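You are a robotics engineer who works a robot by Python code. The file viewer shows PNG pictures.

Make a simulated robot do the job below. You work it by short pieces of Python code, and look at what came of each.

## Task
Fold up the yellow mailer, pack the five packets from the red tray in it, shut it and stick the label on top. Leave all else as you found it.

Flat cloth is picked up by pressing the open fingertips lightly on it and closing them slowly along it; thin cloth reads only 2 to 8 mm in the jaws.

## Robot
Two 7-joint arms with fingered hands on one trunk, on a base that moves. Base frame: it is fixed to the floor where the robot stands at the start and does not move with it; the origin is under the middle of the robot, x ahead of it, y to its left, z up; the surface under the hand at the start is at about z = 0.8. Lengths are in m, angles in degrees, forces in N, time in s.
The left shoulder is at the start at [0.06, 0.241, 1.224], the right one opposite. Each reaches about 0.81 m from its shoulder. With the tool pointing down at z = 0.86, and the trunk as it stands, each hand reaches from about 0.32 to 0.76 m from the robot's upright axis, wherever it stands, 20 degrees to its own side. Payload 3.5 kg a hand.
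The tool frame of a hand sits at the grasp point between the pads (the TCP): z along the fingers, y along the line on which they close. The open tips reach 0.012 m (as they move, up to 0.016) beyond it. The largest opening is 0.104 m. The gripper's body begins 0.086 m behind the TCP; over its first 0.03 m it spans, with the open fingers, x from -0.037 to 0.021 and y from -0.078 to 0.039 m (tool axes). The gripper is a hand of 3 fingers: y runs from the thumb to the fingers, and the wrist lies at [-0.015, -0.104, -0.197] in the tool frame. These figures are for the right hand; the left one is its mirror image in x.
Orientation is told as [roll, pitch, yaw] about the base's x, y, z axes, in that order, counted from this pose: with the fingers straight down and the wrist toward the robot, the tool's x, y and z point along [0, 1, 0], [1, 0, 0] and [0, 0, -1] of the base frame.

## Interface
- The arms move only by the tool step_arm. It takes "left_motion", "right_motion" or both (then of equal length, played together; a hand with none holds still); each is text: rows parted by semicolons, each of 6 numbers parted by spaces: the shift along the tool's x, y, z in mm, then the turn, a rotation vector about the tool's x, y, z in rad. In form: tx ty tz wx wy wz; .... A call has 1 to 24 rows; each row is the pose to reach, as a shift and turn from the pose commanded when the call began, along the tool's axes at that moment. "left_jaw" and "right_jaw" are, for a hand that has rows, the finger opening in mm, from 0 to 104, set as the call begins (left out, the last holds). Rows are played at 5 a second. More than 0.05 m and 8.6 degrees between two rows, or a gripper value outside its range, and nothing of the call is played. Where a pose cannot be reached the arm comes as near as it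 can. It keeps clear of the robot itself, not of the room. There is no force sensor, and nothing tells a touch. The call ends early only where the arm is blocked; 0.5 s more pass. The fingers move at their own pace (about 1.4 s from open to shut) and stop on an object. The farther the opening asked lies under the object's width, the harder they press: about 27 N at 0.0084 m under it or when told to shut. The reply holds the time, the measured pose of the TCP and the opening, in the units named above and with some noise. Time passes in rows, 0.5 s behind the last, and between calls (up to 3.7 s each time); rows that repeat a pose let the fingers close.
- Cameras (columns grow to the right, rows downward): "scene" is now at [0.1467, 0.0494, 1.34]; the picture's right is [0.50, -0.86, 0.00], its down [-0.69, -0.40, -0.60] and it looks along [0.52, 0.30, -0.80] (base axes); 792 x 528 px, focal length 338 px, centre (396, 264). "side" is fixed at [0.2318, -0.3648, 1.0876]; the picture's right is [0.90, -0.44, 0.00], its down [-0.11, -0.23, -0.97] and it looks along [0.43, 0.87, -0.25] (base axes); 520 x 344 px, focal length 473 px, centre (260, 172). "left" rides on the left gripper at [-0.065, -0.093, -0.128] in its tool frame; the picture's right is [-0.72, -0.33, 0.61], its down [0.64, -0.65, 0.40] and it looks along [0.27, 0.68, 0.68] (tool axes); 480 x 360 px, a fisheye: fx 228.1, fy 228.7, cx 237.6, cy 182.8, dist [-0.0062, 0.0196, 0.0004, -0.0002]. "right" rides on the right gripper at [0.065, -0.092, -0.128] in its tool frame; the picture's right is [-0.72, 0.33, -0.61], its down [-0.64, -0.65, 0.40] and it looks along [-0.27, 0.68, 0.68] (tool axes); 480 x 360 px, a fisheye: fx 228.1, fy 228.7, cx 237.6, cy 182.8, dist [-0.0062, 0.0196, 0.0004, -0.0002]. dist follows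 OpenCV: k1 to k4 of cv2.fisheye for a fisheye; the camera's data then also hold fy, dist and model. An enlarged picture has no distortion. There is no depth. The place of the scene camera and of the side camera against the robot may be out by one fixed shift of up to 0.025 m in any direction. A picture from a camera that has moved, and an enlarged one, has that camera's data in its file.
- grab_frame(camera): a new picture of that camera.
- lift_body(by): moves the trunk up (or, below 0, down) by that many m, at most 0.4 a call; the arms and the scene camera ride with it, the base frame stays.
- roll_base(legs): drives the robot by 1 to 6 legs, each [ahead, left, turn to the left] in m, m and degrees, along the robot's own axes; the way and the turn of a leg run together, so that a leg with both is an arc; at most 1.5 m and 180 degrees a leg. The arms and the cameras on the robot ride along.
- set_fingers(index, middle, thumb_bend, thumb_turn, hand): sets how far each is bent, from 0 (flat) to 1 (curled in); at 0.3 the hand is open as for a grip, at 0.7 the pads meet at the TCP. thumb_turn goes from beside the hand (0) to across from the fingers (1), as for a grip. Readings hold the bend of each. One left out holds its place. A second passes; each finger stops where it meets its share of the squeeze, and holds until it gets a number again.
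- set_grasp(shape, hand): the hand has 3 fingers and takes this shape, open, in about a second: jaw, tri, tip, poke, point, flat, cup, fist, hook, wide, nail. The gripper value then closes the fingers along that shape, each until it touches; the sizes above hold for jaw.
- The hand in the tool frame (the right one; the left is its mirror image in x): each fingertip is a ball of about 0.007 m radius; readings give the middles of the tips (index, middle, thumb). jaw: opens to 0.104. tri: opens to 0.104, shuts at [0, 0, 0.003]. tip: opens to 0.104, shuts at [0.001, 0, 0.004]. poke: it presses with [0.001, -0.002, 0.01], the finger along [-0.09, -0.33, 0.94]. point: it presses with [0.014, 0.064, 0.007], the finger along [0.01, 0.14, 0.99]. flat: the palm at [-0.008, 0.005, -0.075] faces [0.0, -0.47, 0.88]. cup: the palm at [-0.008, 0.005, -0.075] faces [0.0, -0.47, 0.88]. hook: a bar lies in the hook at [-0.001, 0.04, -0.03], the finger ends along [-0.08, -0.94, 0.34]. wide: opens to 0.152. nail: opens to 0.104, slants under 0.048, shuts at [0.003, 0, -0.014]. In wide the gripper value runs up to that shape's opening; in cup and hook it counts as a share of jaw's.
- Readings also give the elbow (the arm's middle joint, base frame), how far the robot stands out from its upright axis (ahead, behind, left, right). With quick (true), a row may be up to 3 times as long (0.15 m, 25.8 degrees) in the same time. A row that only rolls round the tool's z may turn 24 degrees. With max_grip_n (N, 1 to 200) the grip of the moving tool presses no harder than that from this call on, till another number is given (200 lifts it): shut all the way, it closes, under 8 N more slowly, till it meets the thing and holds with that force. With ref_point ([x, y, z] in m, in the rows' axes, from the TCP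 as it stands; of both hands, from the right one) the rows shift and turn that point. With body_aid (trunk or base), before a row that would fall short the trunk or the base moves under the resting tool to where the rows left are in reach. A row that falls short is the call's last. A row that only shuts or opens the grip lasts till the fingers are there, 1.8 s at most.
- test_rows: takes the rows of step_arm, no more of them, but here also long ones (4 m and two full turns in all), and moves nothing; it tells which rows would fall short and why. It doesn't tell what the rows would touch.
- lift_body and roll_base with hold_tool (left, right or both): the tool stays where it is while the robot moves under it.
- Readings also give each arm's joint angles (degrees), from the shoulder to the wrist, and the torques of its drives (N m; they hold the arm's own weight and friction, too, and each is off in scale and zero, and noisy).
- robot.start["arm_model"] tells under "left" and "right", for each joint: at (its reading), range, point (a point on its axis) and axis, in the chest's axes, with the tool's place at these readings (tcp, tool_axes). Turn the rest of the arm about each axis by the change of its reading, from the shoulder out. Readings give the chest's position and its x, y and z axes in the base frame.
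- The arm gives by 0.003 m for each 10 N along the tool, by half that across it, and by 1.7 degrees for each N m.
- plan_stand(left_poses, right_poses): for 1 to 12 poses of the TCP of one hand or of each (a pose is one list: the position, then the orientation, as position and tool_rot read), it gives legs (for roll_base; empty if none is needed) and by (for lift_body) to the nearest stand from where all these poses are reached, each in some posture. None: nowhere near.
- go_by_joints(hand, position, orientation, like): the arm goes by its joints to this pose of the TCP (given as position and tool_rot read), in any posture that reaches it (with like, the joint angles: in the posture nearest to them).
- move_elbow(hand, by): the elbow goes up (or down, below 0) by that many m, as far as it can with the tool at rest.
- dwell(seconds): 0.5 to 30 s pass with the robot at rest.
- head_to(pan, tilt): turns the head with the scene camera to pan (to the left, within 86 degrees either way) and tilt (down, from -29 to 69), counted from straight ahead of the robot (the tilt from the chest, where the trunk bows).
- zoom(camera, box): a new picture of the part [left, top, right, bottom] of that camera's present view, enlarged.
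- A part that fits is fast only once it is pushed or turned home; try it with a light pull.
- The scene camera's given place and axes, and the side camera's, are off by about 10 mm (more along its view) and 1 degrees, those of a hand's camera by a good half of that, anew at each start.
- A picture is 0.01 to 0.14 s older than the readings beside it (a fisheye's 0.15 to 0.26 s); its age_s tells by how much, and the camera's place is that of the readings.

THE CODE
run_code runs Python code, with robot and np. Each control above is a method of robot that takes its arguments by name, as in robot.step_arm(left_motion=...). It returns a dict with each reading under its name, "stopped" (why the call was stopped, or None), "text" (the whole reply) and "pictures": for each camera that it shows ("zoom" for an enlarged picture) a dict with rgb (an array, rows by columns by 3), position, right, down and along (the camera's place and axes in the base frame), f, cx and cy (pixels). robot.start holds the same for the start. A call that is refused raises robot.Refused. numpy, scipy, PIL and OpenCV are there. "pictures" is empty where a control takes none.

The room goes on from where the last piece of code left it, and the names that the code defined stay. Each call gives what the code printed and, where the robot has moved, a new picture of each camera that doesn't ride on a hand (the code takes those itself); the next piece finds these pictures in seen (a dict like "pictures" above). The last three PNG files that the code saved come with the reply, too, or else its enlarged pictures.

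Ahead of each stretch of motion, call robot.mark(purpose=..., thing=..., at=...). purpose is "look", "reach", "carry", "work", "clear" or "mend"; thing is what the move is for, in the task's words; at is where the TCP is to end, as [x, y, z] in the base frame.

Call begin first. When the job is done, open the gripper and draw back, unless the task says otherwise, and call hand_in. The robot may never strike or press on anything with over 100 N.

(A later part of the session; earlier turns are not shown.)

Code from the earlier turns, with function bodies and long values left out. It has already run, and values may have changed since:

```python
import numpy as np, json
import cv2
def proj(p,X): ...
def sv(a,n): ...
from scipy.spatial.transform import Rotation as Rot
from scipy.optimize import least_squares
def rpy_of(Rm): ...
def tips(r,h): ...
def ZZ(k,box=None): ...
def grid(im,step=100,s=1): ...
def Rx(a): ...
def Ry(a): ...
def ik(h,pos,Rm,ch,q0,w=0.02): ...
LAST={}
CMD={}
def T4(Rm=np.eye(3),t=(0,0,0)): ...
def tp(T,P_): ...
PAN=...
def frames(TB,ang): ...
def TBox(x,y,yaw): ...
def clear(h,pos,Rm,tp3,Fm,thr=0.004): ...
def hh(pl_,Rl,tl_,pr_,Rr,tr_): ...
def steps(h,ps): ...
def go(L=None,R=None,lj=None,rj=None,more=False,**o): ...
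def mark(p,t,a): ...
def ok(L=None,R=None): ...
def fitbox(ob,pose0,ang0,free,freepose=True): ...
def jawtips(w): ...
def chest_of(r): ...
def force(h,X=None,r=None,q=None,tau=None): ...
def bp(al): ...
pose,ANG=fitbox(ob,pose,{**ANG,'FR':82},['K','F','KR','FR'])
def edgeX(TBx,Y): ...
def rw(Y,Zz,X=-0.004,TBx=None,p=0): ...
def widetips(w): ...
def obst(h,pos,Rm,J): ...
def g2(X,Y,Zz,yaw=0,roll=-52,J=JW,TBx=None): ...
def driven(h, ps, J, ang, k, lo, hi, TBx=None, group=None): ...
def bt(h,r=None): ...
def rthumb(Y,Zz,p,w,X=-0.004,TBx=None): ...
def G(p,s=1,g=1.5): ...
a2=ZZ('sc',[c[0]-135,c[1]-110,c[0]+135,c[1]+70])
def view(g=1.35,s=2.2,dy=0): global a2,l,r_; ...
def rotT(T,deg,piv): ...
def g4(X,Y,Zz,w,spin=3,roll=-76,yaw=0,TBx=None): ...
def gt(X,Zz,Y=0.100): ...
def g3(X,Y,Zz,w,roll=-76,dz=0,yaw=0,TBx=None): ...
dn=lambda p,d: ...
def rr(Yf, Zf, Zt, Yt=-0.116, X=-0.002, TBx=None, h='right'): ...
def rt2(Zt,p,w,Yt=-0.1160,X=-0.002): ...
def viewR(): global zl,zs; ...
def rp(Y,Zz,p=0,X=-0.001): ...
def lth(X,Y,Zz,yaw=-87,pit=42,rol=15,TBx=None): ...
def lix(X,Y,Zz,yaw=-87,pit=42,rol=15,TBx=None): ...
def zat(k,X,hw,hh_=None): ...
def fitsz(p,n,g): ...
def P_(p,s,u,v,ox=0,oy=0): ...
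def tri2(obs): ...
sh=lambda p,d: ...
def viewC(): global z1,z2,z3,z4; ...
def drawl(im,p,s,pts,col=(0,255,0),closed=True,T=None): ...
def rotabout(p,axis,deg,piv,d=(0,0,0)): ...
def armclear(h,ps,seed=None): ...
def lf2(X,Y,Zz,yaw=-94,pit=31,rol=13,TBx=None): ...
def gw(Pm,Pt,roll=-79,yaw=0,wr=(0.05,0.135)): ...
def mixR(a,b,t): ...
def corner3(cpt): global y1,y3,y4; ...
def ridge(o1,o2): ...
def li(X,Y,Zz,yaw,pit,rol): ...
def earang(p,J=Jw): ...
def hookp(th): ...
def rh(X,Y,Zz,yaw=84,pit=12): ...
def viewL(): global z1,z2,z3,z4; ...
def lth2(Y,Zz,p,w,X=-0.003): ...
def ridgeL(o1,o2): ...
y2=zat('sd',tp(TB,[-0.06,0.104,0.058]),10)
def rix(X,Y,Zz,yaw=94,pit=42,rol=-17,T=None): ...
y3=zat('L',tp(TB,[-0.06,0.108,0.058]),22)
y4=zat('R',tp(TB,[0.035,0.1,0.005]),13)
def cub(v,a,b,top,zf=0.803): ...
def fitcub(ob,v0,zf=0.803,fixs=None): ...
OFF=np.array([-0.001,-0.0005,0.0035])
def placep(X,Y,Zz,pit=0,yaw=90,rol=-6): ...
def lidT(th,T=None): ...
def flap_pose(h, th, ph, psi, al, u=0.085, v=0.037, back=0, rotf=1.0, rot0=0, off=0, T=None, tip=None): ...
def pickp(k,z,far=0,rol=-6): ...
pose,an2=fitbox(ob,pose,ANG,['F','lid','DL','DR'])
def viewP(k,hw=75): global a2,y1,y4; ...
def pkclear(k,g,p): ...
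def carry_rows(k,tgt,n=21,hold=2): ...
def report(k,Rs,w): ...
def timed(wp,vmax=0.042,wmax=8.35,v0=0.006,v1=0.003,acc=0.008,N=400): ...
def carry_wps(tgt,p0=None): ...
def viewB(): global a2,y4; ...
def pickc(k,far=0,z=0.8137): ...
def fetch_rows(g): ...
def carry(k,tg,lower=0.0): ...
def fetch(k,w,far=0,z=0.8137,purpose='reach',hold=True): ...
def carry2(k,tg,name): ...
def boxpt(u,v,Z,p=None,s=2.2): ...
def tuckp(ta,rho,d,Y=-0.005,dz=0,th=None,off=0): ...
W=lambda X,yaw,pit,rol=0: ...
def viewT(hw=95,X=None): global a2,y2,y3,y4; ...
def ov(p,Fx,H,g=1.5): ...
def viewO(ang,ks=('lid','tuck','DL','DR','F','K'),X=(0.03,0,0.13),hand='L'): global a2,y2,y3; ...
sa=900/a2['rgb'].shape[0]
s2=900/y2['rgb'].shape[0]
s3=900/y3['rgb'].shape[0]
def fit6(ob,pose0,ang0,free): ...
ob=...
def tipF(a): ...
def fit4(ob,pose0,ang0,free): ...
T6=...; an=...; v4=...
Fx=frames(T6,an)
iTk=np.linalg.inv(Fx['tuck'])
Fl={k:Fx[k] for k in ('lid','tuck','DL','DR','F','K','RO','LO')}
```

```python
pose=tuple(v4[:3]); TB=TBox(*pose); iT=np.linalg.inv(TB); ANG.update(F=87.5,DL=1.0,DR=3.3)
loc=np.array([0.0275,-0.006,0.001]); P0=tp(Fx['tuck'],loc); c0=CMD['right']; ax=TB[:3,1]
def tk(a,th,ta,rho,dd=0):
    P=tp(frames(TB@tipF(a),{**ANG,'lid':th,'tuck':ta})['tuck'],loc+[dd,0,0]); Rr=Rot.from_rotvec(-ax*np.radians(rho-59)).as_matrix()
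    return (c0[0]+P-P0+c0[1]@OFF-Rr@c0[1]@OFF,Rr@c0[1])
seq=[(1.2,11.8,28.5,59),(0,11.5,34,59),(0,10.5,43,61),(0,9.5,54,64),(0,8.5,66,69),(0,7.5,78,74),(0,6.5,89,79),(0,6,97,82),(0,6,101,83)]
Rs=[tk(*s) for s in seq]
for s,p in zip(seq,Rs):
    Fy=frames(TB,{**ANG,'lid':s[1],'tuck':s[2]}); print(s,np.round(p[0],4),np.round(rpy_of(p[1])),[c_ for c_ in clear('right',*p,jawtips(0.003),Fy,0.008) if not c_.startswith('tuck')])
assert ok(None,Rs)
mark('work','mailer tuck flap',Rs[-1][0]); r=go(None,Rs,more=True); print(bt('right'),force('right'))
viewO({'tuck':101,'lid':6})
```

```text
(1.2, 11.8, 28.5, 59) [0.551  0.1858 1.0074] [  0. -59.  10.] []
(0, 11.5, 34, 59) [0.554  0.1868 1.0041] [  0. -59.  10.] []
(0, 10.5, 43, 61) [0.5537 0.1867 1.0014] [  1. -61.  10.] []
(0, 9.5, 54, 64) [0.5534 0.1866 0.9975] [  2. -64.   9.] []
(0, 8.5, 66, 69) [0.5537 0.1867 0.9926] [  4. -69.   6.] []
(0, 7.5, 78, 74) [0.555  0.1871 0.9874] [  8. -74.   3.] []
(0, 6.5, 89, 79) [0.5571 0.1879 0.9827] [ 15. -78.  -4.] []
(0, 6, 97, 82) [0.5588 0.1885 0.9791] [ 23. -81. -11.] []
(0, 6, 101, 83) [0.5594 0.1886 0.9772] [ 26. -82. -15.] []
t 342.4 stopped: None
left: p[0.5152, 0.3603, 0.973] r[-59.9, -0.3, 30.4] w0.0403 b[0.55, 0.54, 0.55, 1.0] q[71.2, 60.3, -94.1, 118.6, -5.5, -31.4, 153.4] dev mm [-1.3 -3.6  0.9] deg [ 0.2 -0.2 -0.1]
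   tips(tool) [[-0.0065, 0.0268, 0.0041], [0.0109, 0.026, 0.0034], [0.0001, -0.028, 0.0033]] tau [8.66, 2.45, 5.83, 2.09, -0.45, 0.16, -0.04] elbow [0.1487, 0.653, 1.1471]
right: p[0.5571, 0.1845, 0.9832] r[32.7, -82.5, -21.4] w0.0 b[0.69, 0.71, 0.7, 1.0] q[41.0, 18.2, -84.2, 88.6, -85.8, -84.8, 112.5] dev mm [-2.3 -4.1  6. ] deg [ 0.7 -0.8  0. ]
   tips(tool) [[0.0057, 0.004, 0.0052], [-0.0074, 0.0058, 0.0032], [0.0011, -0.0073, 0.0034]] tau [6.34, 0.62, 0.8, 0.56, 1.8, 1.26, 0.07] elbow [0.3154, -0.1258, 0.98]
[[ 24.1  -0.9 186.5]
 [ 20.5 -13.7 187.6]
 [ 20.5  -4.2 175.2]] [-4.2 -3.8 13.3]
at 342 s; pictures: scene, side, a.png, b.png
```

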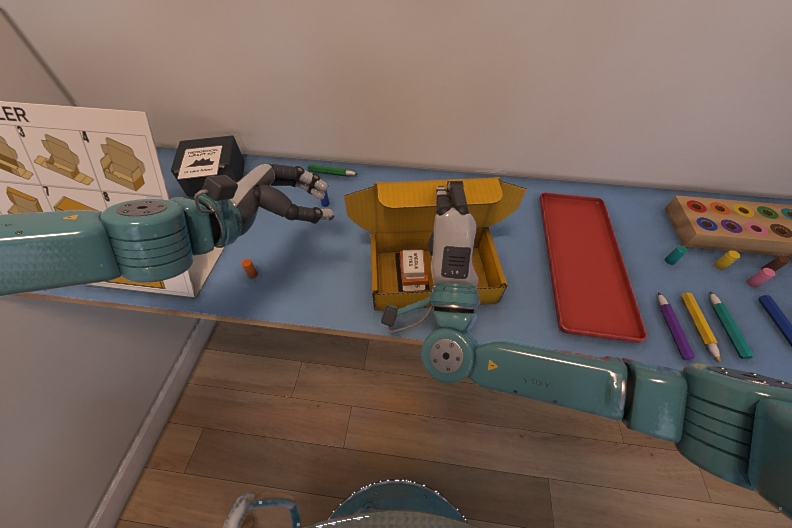

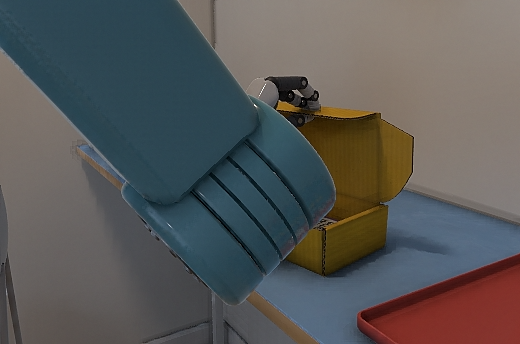

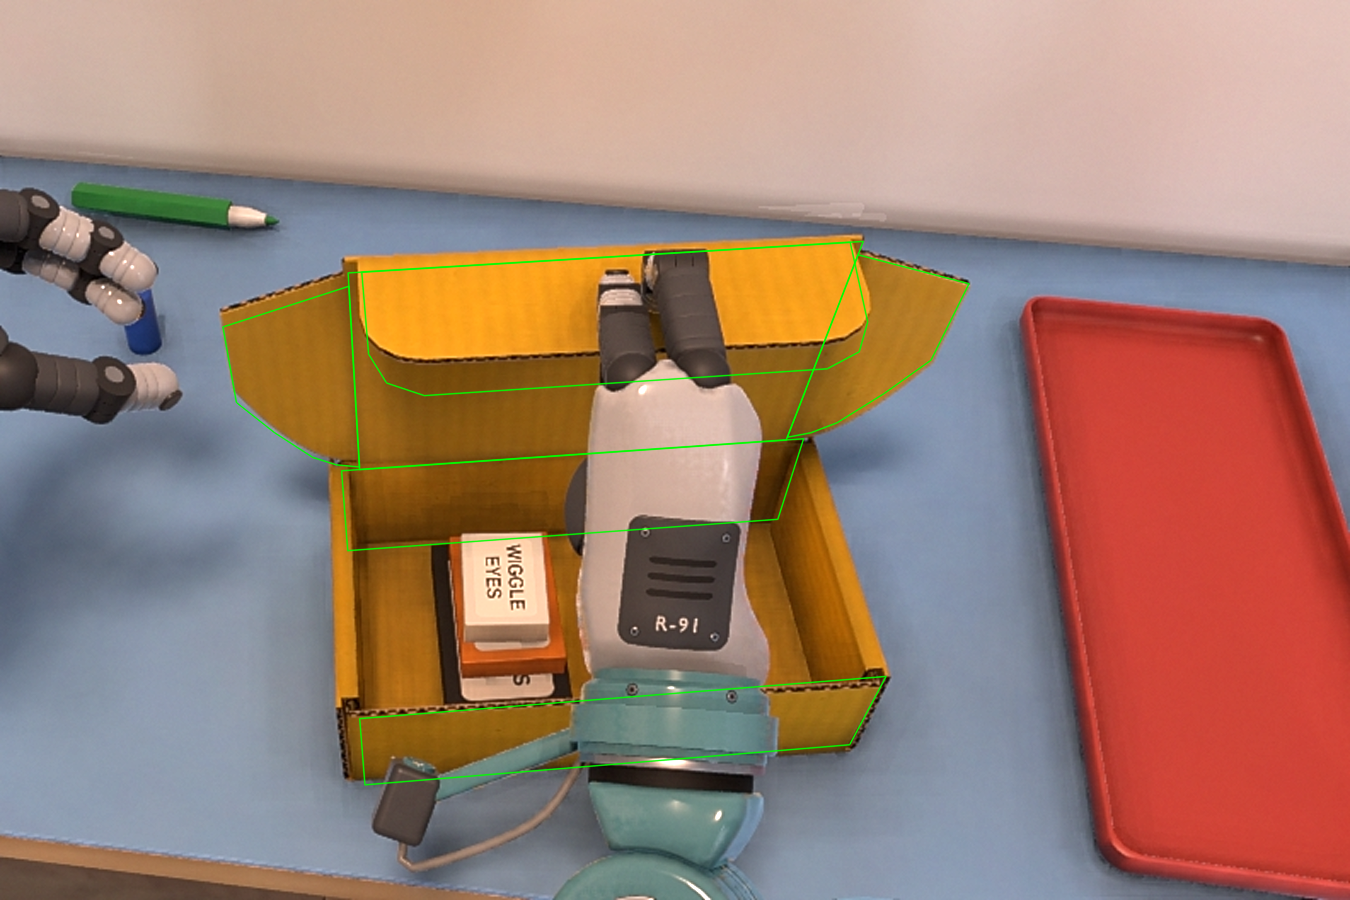

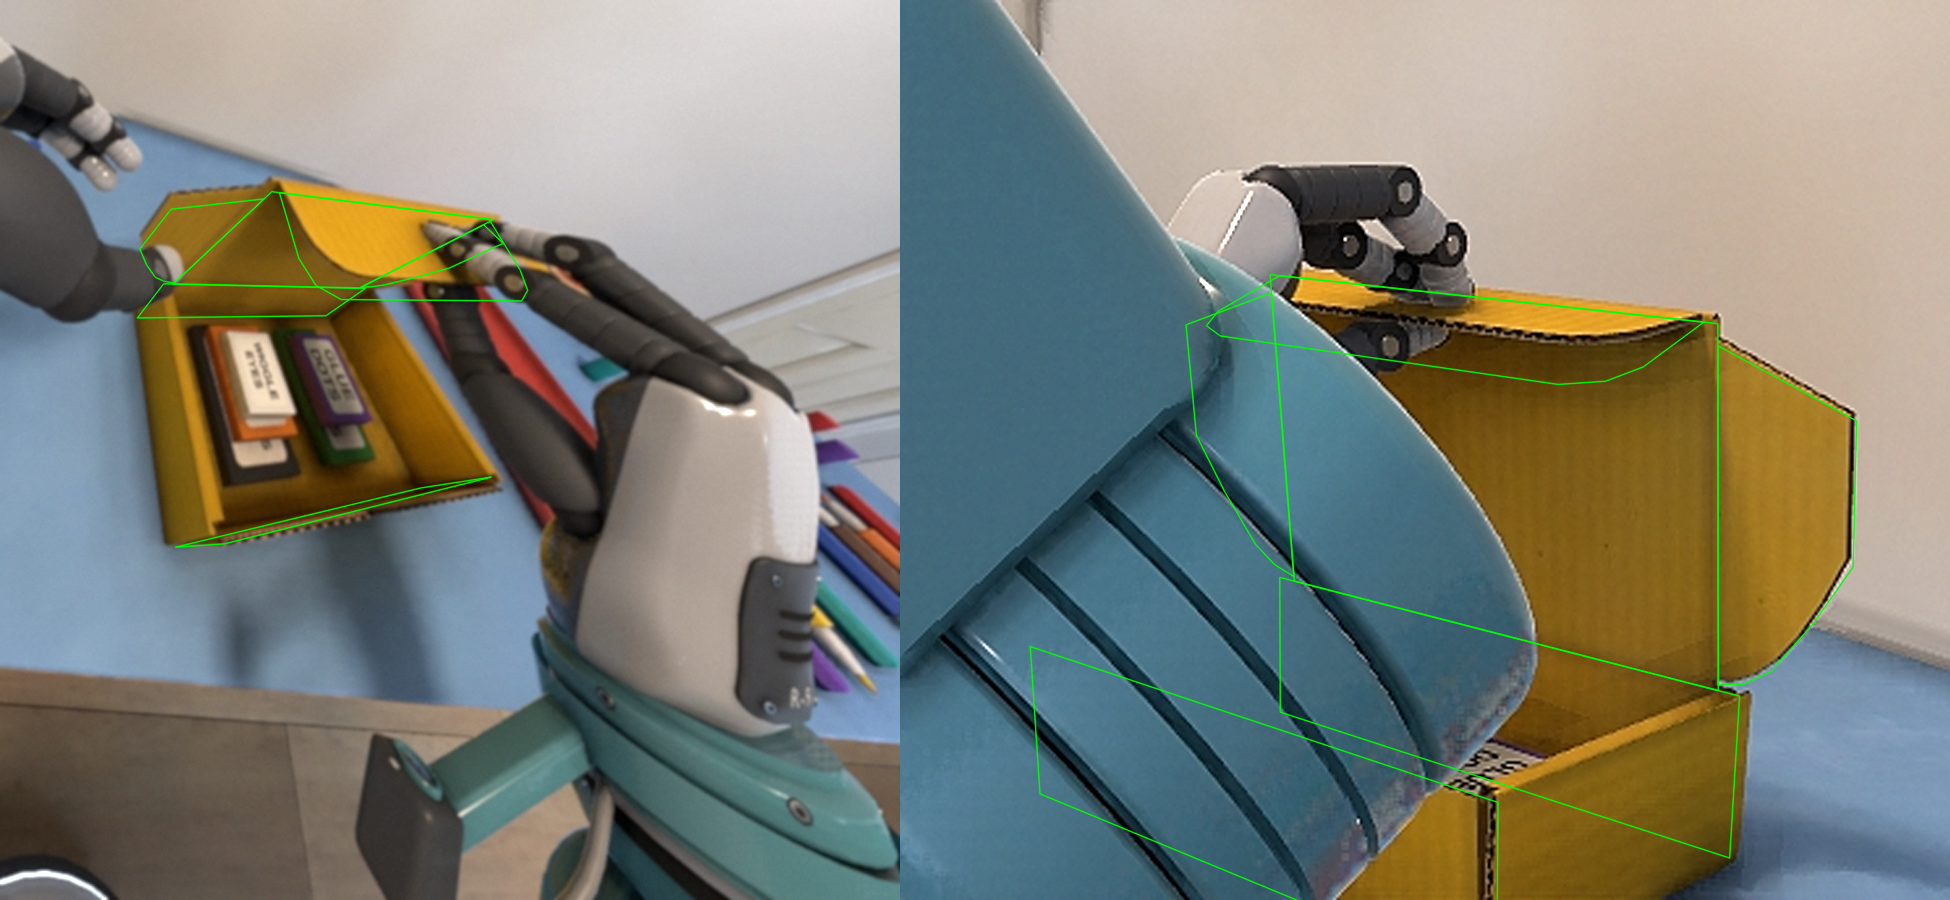

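```python
seq=[(0,6,108,85),(0,6,115,86),(0,6,116,86),(0,6,108,85),(0,5.5,95,81),(0,5,80,75),(0,4.5,66,68),(0,4,56,62),(0,4,52,59)]
Rs=[tk(*s) for s in seq]
for s,p in zip(seq,Rs):
    Fy=frames(TB,{**ANG,'lid':s[1],'tuck':s[2]}); print(s,np.round(p[0],4),[c_ for c_ in clear('right',*p,jawtips(0.003),Fy,0.02) if not c_.startswith('tuck')])
assert ok(None,Rs)
mark('work','mailer tuck flap',Rs[-1][0]); r=go(None,Rs,more=True); print(bt('right'),force('right'))
viewO({'tuck':52,'lid':4})
```

```text
(0, 6, 108, 85) [0.5606 0.1891 0.974 ] ['lid/index:12', 'lid/middle:14', 'lid/thumb:17']
(0, 6, 115, 86) [0.5622 0.1896 0.9711] ['lid/index:11', 'lid/middle:13', 'lid/thumb:16']
(0, 6, 116, 86) [0.5624 0.1897 0.9707] ['lid/index:11', 'lid/middle:12', 'lid/thumb:15']
(0, 6, 108, 85) [0.5606 0.1891 0.974 ] ['lid/index:12', 'lid/middle:14', 'lid/thumb:17']
(0, 5.5, 95, 81) [0.5596 0.1887 0.9804] ['lid/index:15', 'lid/middle:16', 'lid/thumb:19']
(0, 5, 80, 75) [0.56   0.1889 0.9883] ['lid/index:17', 'lid/middle:18', 'lid/thumb:20']
(0, 4.5, 66, 68) [0.5623 0.1897 0.9956] ['lid/index:19', 'lid/thumb:20']
(0, 4, 56, 62) [0.5653 0.1907 1.0006] ['lid/thumb:20']
(0, 4, 52, 59) [0.5663 0.191  1.0025] ['lid/thumb:20']
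t 344.6 stopped: None
left: p[0.5158, 0.3607, 0.9727] r[-59.9, -0.2, 30.4] w0.0403 b[0.55, 0.54, 0.55, 1.0] q[71.3, 60.3, -94.1, 118.6, -5.5, -31.4, 153.4] dev mm [-0.7 -3.2  0.6] deg [ 0.2 -0.1 -0.1]
   tips(tool) [[-0.0065, 0.0268, 0.0041], [0.0109, 0.026, 0.0034], [0.0001, -0.028, 0.0033]] tau [8.88, 1.98, 5.86, 2.35, -0.44, 0.1, -0.04] elbow [0.1487, 0.653, 1.1471]
right: p[0.5665, 0.1877, 1.0017] r[0.4, -59.1, 9.9] w0.0 b[0.7, 0.71, 0.7, 1.0] q[43.2, 22.0, -74.8, 110.9, -53.0, -78.4, 83.1] dev mm [ 0.2 -3.3 -0.8] deg [ 0.2 -0.1 -0. ]
   tips(tool) [[0.0055, 0.0032, 0.0042], [-0.0087, 0.0054, 0.0021], [0.0011, -0.0073, 0.0034]] tau [10.84, 0.22, 3.58, 3.71, -0.45, -0.05, 0.12] elbow [0.3287, -0.1476, 0.994]
[[ 33.7  -0.9 201.8]
 [ 30.9 -14.9 204.7]
 [ 27.   -4.3 193.2]] [0.5 0.4 2.4]
at 345 s; pictures: scene, side, a.png, b.png
```

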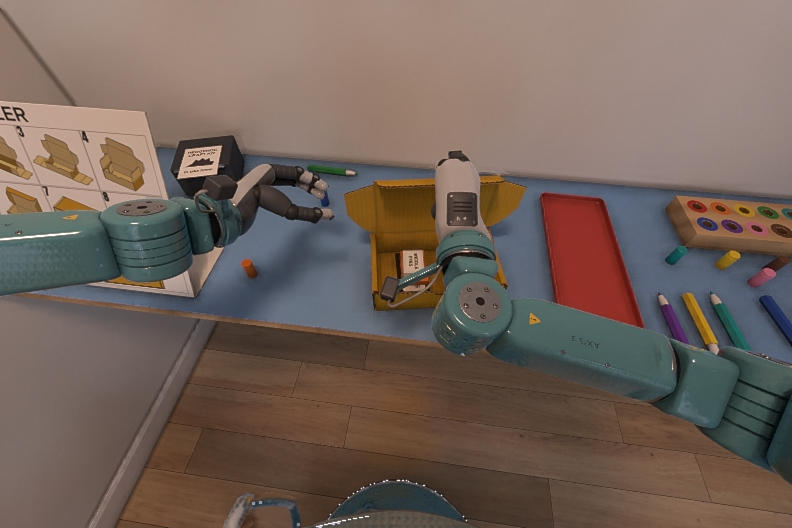

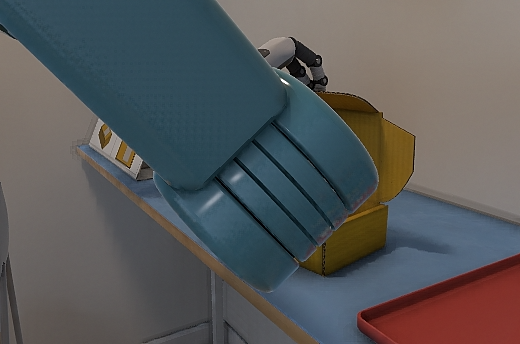

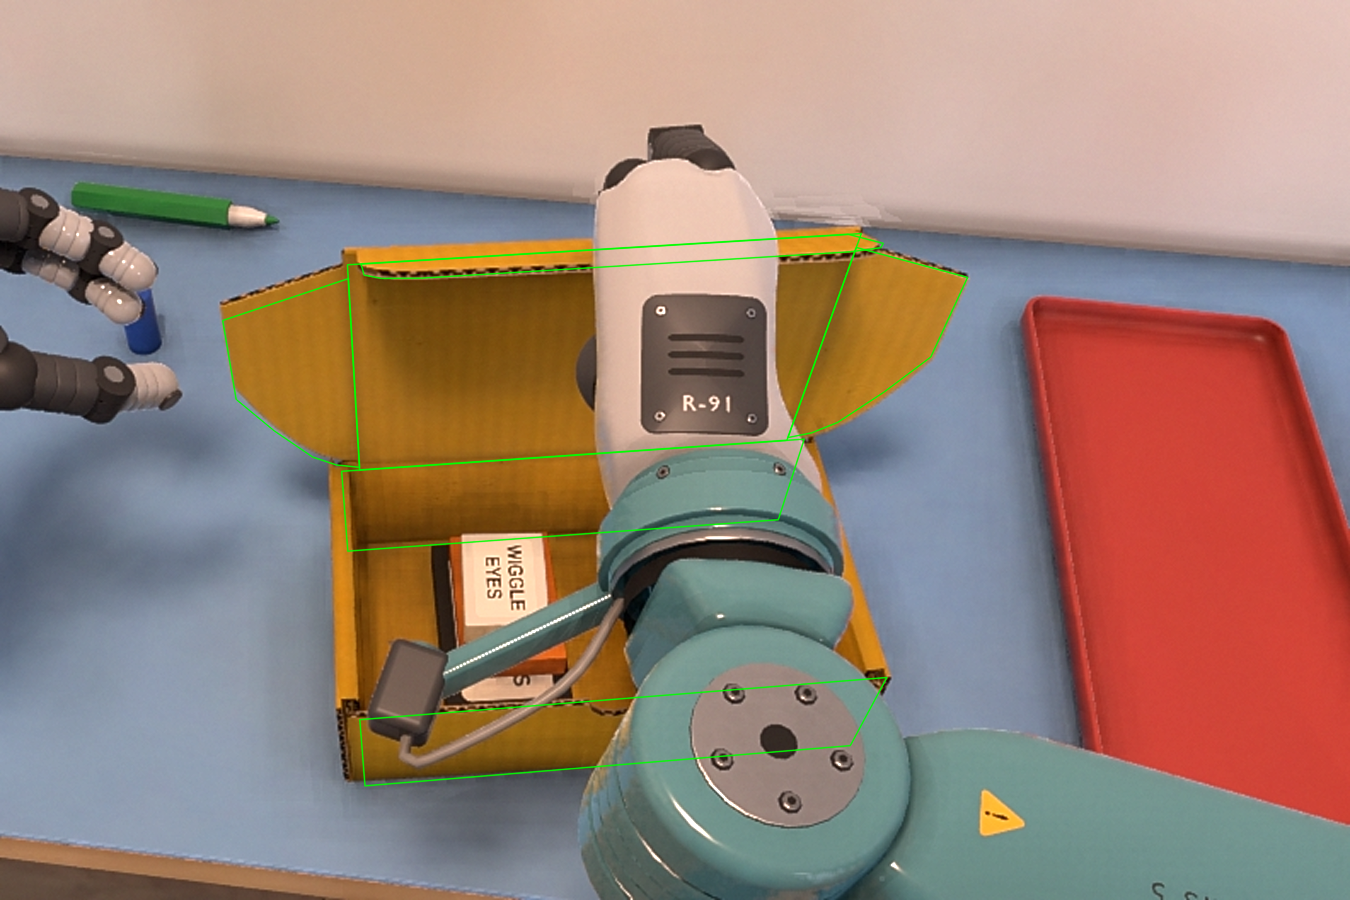

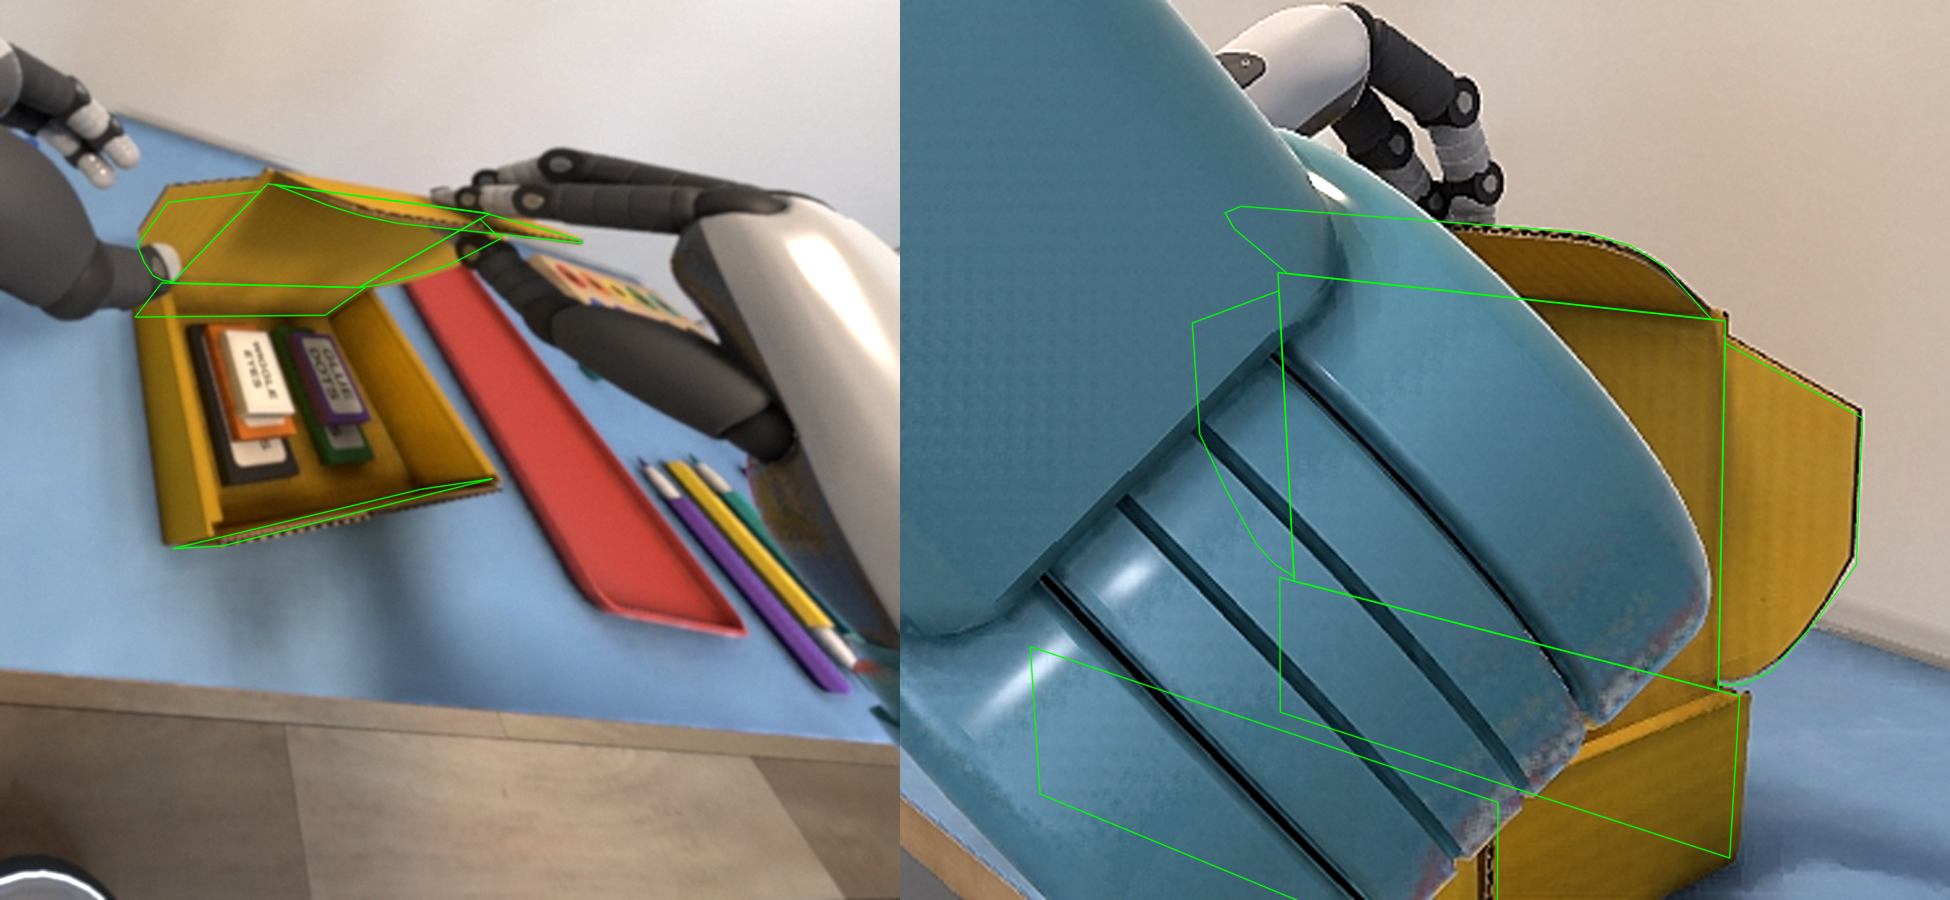

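```python
ob=[(a2,sa,221,304,'DL',(0.0485,-0.1)),(a2,sa,234,388,'DL',(0.0485,-0.054)),(a2,sa,968,276,'DR',(0.0485,0.1)),(a2,sa,934,353,'DR',(0.0485,0.054)),
(a2,sa,343,253,'lid',(0.124,0.098)),(a2,sa,345,779,'F',(0,-0.1075,-0.0015)),(a2,sa,335,708,'LO',(0.0585,0.065,-0.0015)),(a2,sa,890,677,'RO',(0.0585,-0.065,-0.0015)),(a2,sa,329,463,'LO',(0.0585,-0.065,-0.0015)),
(y2,s2,975,313,'lid',(0.124,-0.098)),(y2,s2,1110,410,'DR',(0.0485,0.1,0)),(y2,s2,1105,558,'DR',(0.0485,0.054,0)),(y2,s2,1000,693,'RO',(0.0585,0.065,-0.0015)),(y2,s2,987,860,'RO',(-0.001,0.065,-0.0015)),
(y2,s2,840,236,'tuck',(0.052,-0.073,0)),(a2,sa,405,274,'tuck',(0.052,0.073,0))]
ps_,an=fitbox(ob,pose,{**ANG,'tuck':55},['lid','tuck','DL','DR'])
pose=tuple(ps_); TB=TBox(*pose); iT=np.linalg.inv(TB); ANG.update(lid=an['lid'],DL=an['DL'],DR=an['DR'],tuck=47)
Fm=frames(TB,ANG); Fw={k:v for k,v in Fm.items() if k!='base'}
ch=chest_of(LAST); ql=LAST['left_joint angles']; qr=LAST['right_joint angles']
for th,ph,psi,al,w in ((1,2,12,30,0.003),(1,10,38,30,0.003),(2,30,48,30,0.003),(4,62,50,30,0.003),(12,97,48,30,0.011),(35,95,48,30,0.011),(55,92,48,30,0.011)):
  for rotf in ((1,) if th<20 else (1,0.5,0)):
    L_=flap_pose('left',th,ph,psi,al,u=0.088,v=0.033,rotf=rotf); R_=flap_pose('right',th,ph,psi,al,u=0.088,v=0.033,rotf=rotf)
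    ql,el_,ml,ell=ik('left',*L_,ch,ql); qr,er_,mr,elr=ik('right',*R_,ch,qr)
    Fx=frames(TB,{**ANG,'lid':th,'DL':ph,'DR':ph}); Fx.pop('base')
    print((th,ph,psi,rotf),'L',np.round(ql),round(el_,3),'R',np.round(qr),round(er_,3),hh(*L_,jawtips(w),*R_,jawtips(w))[0],clear('right',*R_,jawtips(w),Fx,0.004),armclear('left',L_,list(ql))[0],min(obst('left',*L_,jawtips(w)).values()))
```

```text
pose [ 0.5385  0.1865 17.3954] {'F': 87.5, 'FR': 91.0, 'FL': 91.0, 'K': 90.7, 'lid': 2.0, 'DR': 0.6, 'KR': 91.0, 'KL': 91.0, 'RO': 90.0, 'RS': 90.0, 'RI': 90.0, 'DL': -0.5, 'LO': 90.0, 'LS': 90.0, 'LI': 90.0, 'tuck': 56.6} res [0.5 0.4 1.6 2.9 1.3 1.4 0.2 0.1 1.5 2.4 1.9 1.4 1.  1.8 2.5 3.1]
(1, 2, 12, 1) L [ 30.  37. -39. 108.  23. -36.  92.] 0.0 R [  83.   54. -107.   90.   48.    6.  102.] 0.0 241 ['DR/index:1', 'DR/middle:-1', 'DR/thumb:1'] 146 149
(1, 10, 38, 1) L [ 13.   9. -26. 116. -17. -56.  99.] 0.0 R [ 20.  30. -21. 109.  18. -42.  87.] 0.0 232 ['DR/index:-1', 'DR/middle:-3', 'DR/thumb:0'] 238 165
(2, 30, 48, 1) L [ 11.   4. -30. 116. -35. -62. 110.] 0.0 R [ 12.  16. -14. 115.   1. -48.  88.] 0.0 179 ['DR/index:1', 'DR/middle:-2', 'DR/thumb:1'] 280 173
(4, 62, 50, 1) L [  9.   2. -34. 115. -43. -61. 115.] 0.0 R [  8.  13. -15. 118.  -7. -47.  91.] 0.0 144 ['DR/index:-1', 'DR/middle:1', 'DR/thumb:1'] 303 183
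(12, 97, 48, 1) L [  3.   1. -36. 111. -57. -50. 124.] 0.0 R [  1.  10. -15. 116. -14. -32.  92.] 0.0 114 ['DR/index:-3', 'DR/middle:3', 'DR/thumb:-3'] 318 193
(35, 95, 48, 1) L [ 15.  16. -61.  92. -91. -67. 172.] 0.01 R [ -6.   3. -10.  97.  10.  17.  61.] 0.0 116 ['DR/index:-3', 'DR/middle:3', 'DR/thumb:-2'] 281 181
(35, 95, 48, 0.5) L [ -2.   3. -37. 107. -75. -45. 142.] 0.0 R [ -8.   2.  -9. 112.  -7. -14.  78.] 0.0 116 ['DR/index:-3', 'DR/middle:3', 'DR/thumb:-3'] 326 186
(35, 95, 48, 0) L [  3.   2. -37. 116. -46. -62. 116.] 0.0 R [  0.  13. -17. 121.  -8. -47.  90.] 0.0 116 ['DR/index:-3', 'DR/middle:4', 'DR/thumb:-2'] 329 188
(55, 92, 48, 1) L [ 31.  10. -89.  59. -93. -97. 172.] 0.155 R [  7.   8. -22.  64.  19.  61.  59.] 0.0 120 ['F/thumb:-4', 'FR/thumb:2', 'DR/index:-2', 'DR/middle:3', 'DR/thumb:-2', 'RS/thumb:-0', 'RI/thumb:-0', 'table/wrist:-31'] 247 172
(55, 92, 48, 0.5) L [  8.  14. -56.  94. -89. -61. 170.] 0.0 R [ -8.   8. -14.  99.  40.  13.  34.] 0.0 120 ['DR/index:-2', 'DR/middle:4', 'DR/thumb:-1'] 301 177
(55, 92, 48, 0) L [ -2.   1. -37. 113. -50. -56. 120.] 0.0 R [ -4.  11. -15. 118.  -8. -40.  88.] 0.0 120 ['DR/index:-2', 'DR/middle:4', 'DR/thumb:-1', 'tuck/thumb1:-3', 'tuck/thumb:-2'] 331 179
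at 345 s; pictures: none, as the robot has not moved
```

```python
U0,V0=0.088,0.033
gR=flap_pose('right',2,0.5,8,30,u=U0,v=V0); gL=flap_pose('left',2,0,8,30,u=U0,v=V0)
p0=CMD['right']; Wp=lambda X,t:(tp(TB,X),mixR(p0[1],gR[1],t))
print(np.round((iT@np.r_[p0[0],1])[:3],4),np.round((iT@np.r_[gR[0],1])[:3],4))
wp=[p0,Wp((0.007,-0.028,0.220),0.12),Wp((0.012,-0.105,0.226),0.55),Wp((0.044,-0.160,0.192),0.9),flap_pose('right',2,0.5,8,30,u=U0,v=V0,back=0.022),gR]
Rs=[p0]+timed(wp,acc=0.010)
Ls=timed([CMD['left'],flap_pose('left',2,0,10,30,u=U0,v=V0,back=0.034),gL],acc=0.003); Ls=[CMD['left']]*(len(Rs)-len(Ls))+Ls
print(len(Rs),steps('right',Rs),steps('left',Ls))
for i,(a,b) in enumerate(zip(Ls,Rs)):
    print(i,np.round((iT@np.r_[b[0],1])[:3]*1000),clear('right',*b,jawtips(0.04),Fw,0.008),clear('left',*a,widetips(0.04),Fw,0.008),hh(*a,widetips(0.04),*b,jawtips(0.04))[0],min(obst('left',*a,widetips(0.04)).values()))
print(ok(Ls,Rs))
```

```text
[ 0.0279 -0.004   0.202 ] [ 0.0579 -0.132   0.1495]
16 (23, np.float64(8.0)) (11, np.float64(1.4))
0 [ 28.  -4. 202.] [] [] 128 134
1 [ 24.  -8. 205.] [] [] 136 134
2 [ 15. -16. 213.] [] [] 153 134
3 [  7. -29. 220.] [] [] 172 134
4 [  3. -46. 222.] [] [] 193 134
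5 [  3. -64. 224.] [] [] 214 134
6 [  6. -82. 225.] [] [] 230 134
7 [ 10. -98. 226.] [] [] 245 135
8 [  15. -115.  225.] [] [] 260 136
9 [  24. -135.  218.] [] [] 274 133
10 [  35. -152.  206.] [] [] 283 130
11 [  43. -160.  193.] [] [] 283 131
12 [  51. -157.  173.] [] [] 272 133
13 [  56. -148.  158.] [] [] 259 134
14 [  57. -137.  151.] [] [] 244 136
15 [  58. -132.  149.] [] [] 237 137
True
at 345 s; pictures: scene, side
```

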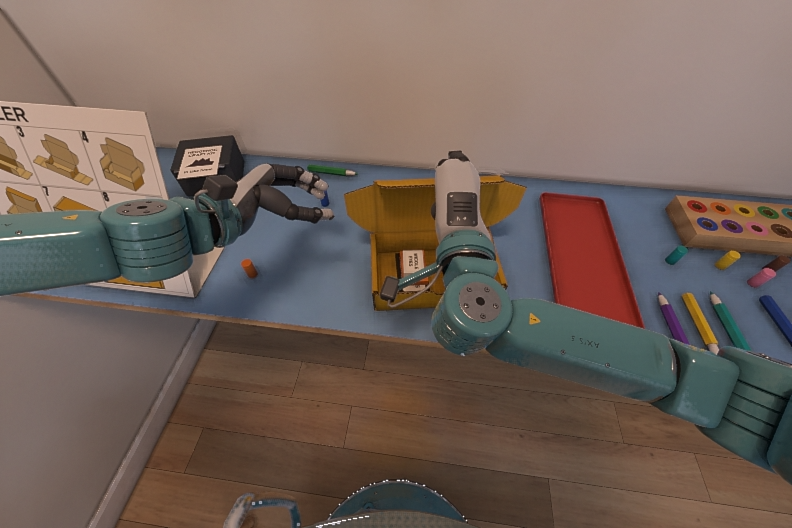

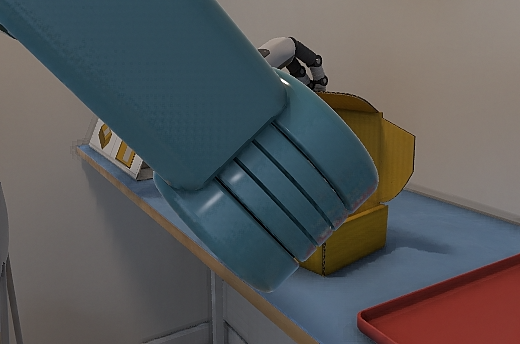

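```python
BL=np.array([0.0007,0.0030,-0.0005]); BR=np.array([0.0003,0.0025,0.001])
def fp(h,*a,**k):
    k.setdefault('u',U0); k.setdefault('v',V0); p=flap_pose(h,*a,**k); return (p[0]+(BL if h=='left' else BR),p[1])
gR=fp('right',1.5,0.5,8,30); gL=fp('left',1.5,0,8,30)
wp=[p0,Wp((0.007,-0.028,0.220),0.12),Wp((0.012,-0.105,0.226),0.55),Wp((0.044,-0.159,0.192),0.9),fp('right',1.5,0.5,8,30,back=0.022),gR]
Rs=[p0]+timed(wp,acc=0.010)
Ls=timed([CMD['left'],fp('left',1.5,0,10,30,back=0.034),gL],acc=0.003); Ls=[CMD['left']]*(len(Rs)-len(Ls))+Ls
assert ok(Ls,Rs)
mark('reach','mailer dust flaps',gR[0]); r=go(Ls,Rs,rj=40,more=True); print(bt('left'),bt('right'))
def view3(ang,ks=('lid','tuck','DL','DR','F','K')):
    global a2,y2,y3,y4
    a2=ZZ('sc',[320,120,590,340]); y3=zat('L',np.array(LAST['left_position']),110); y4=zat('R',np.array(LAST['right_position']),110)
    Fx=frames(TB,{**ANG,**ang}); Fl={k:Fx[k] for k in ks}
    sv(ov(a2,Fl,1056),'a.png'); sv(np.hstack([ov(y3,Fl,900),ov(y4,Fl,900)]),'b.png')
view3({})
```

```text
t 350.2 stopped: None
left: p[0.5555, 0.3311, 0.9507] r[-60.2, -1.6, 25.1] w0.0403 b[0.55, 0.54, 0.55, 1.0] q[67.9, 50.5, -90.3, 105.9, -5.5, -23.8, 149.1] dev mm [-0.6 -2.   1.2] deg [ 0.1 -0.1 -0.3]
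   tips(tool) [[-0.0065, 0.0268, 0.0041], [0.0109, 0.026, 0.0034], [0.0001, -0.028, 0.0033]] tau [9.99, 2.11, 6.17, 1.83, -0.36, 0.22, -0.05] elbow [0.1843, 0.6259, 1.117]
right: p[0.6342, 0.0786, 0.9483] r[60.2, -1.6, 9.3] w0.0408 b[0.54, 0.55, 0.54, 1.0] q[41.8, 44.9, -42.5, 85.7, 96.8, -30.6, 23.0] dev mm [-0.1 -2.  -2.7] deg [ 0.  -0.1 -0.1]
   tips(tool) [[0.0058, 0.0264, 0.0038], [-0.0106, 0.0269, 0.0038], [-0.0006, -0.0279, 0.0039]] tau [12.97, 5.46, 5.54, 3.24, 0.19, 0.61, 0.15] elbow [0.3207, -0.2612, 1.0465]
[[ 86.8 129.8 154.5]
 [ 85.1 138.9 139.8]
 [ 32.1 126.4 147.7]] [[  85.9 -129.1  151.7]
 [  85.7 -137.3  137.5]
 [  31.9 -124.6  144.6]]
at 350 s; pictures: scene, side, a.png, b.png
```

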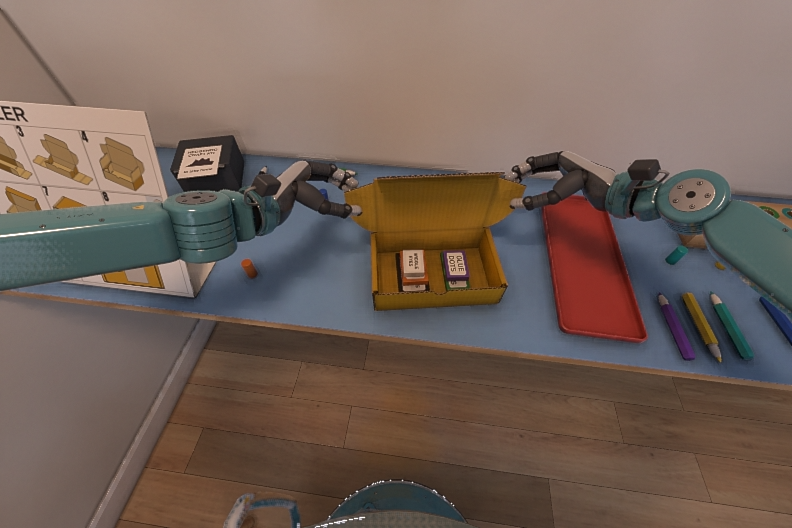

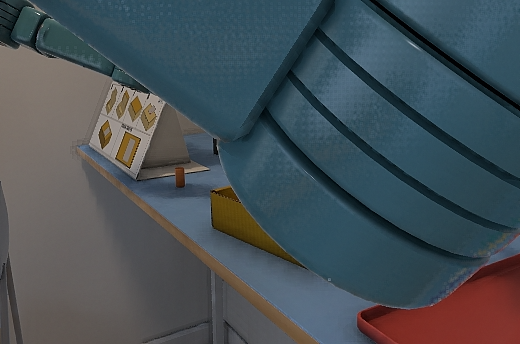

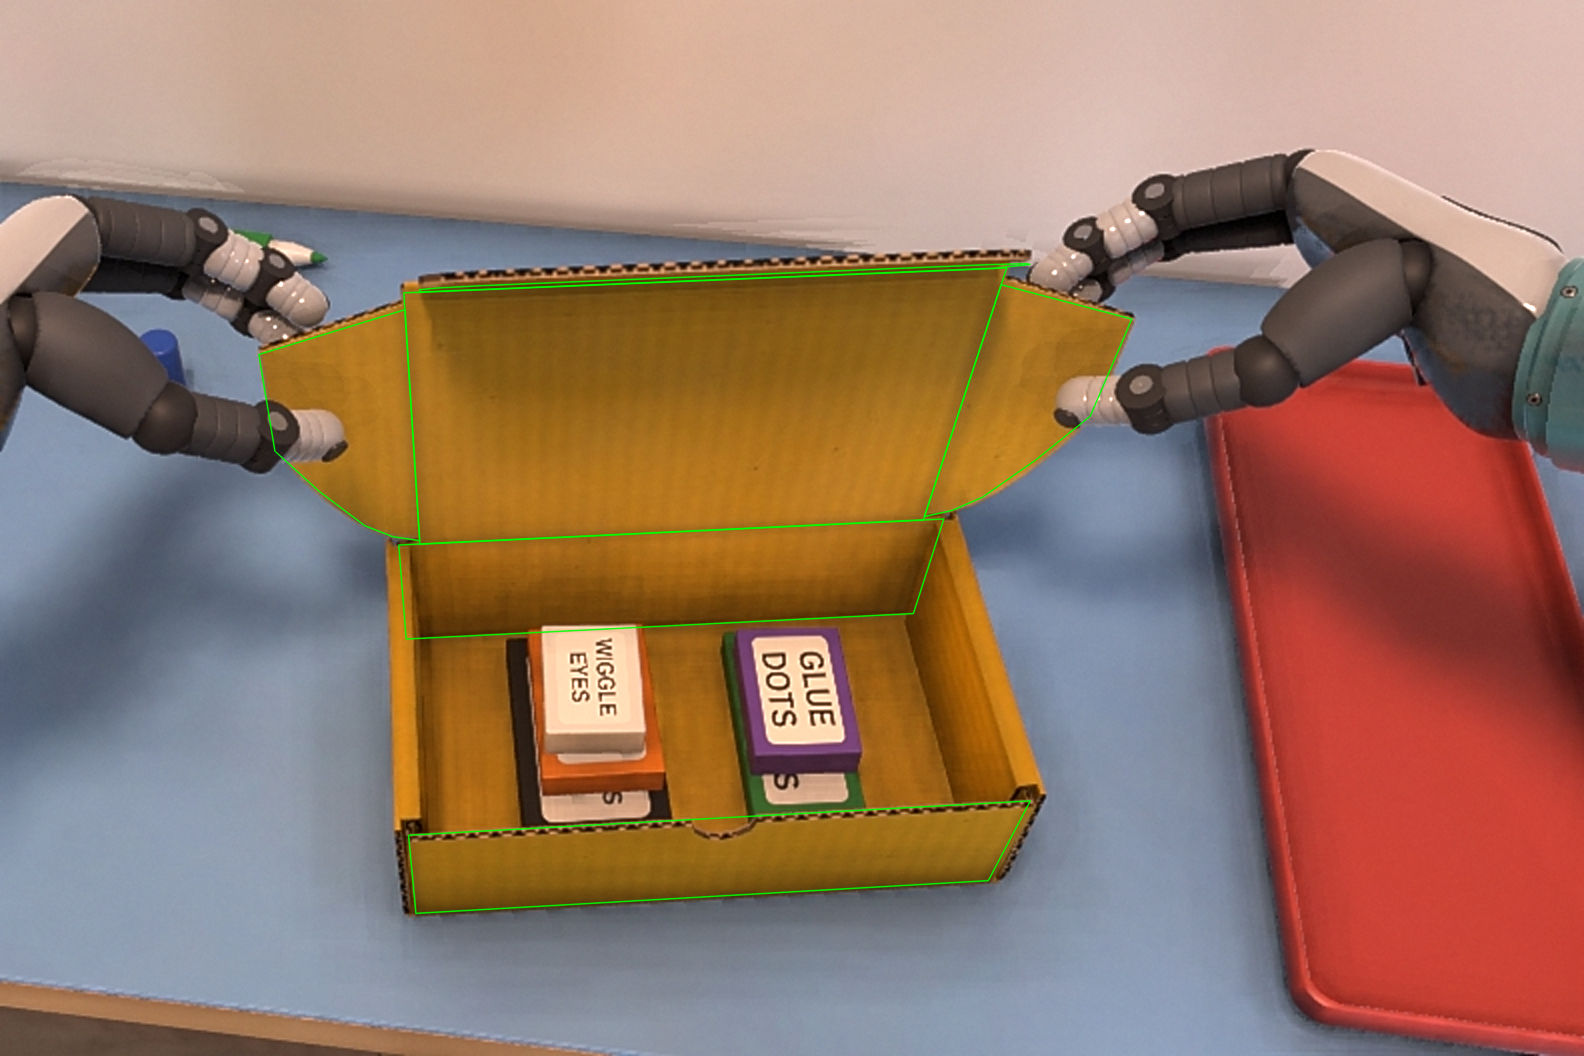

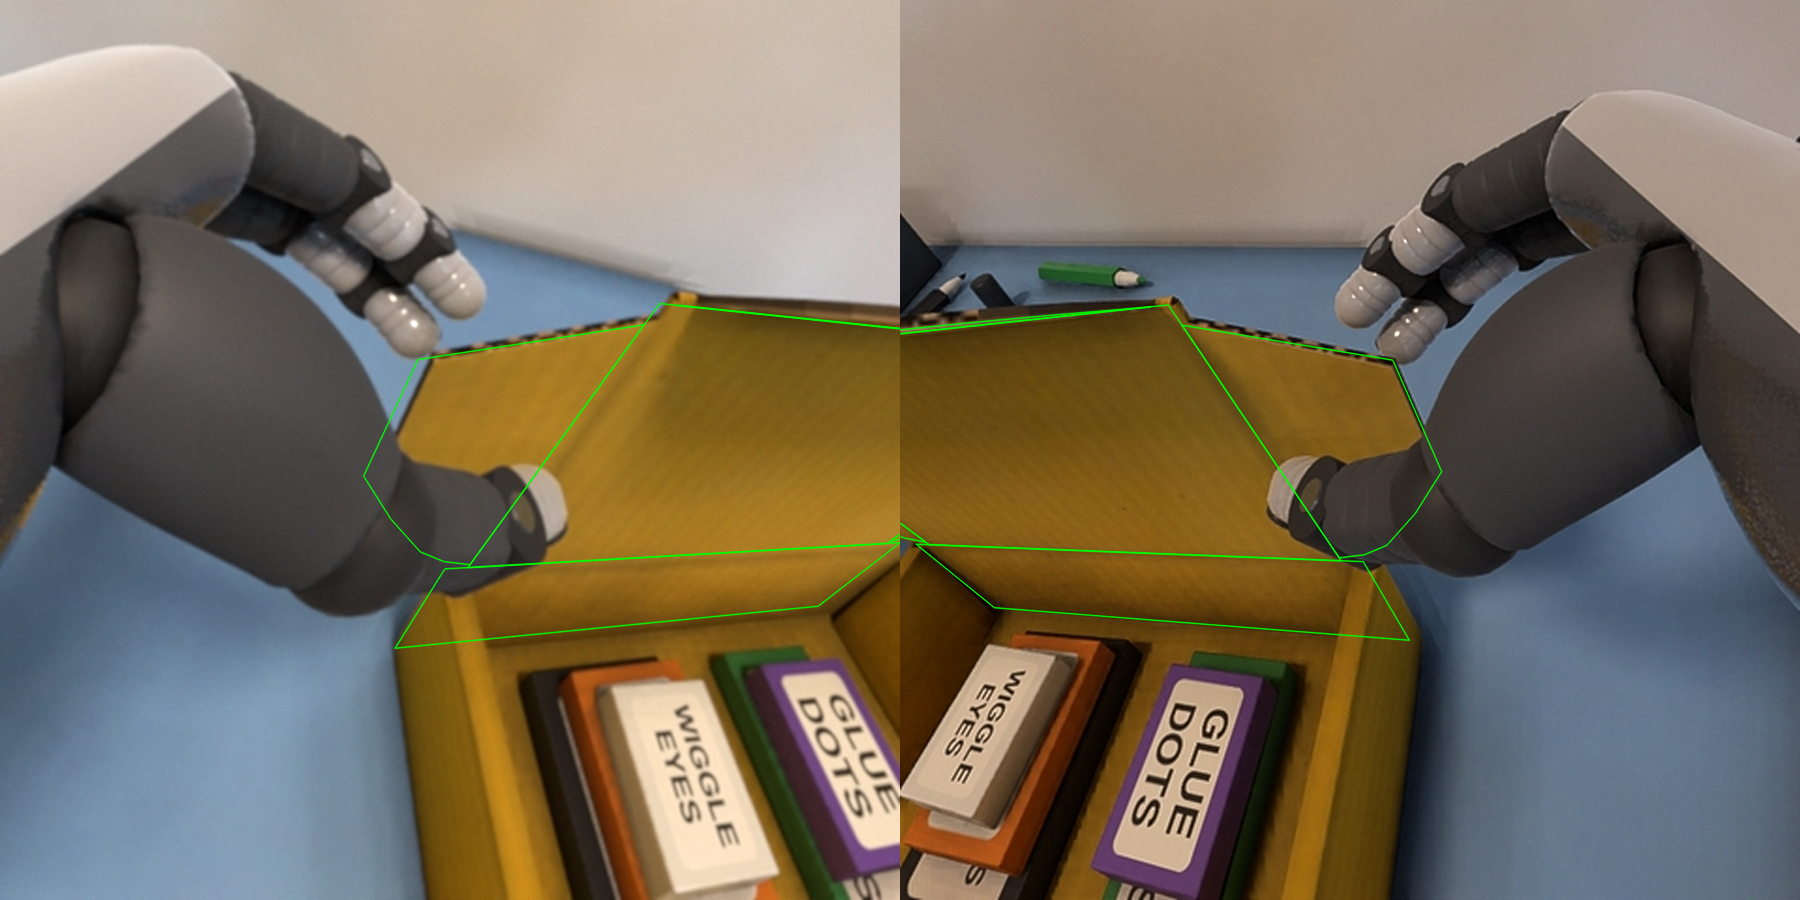

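```python
im=np.ascontiguousarray(G(a2,4,1.5))
for h in ('left','right'):
    for t in tips(LAST,h):
        uv=(proj(a2,t)+.5)*4-.5; rr=a2['f']*4*0.007/((t-a2['position'])@a2['along']); cv2.circle(im,tuple(np.round(uv).astype(int)),int(rr),(0,255,0),1,cv2.LINE_AA)
sv(np.hstack([im[450:1050,350:950],im[400:1000,1900:2500]]),'b.png')
```

```text
at 350 s; pictures: b.png
```

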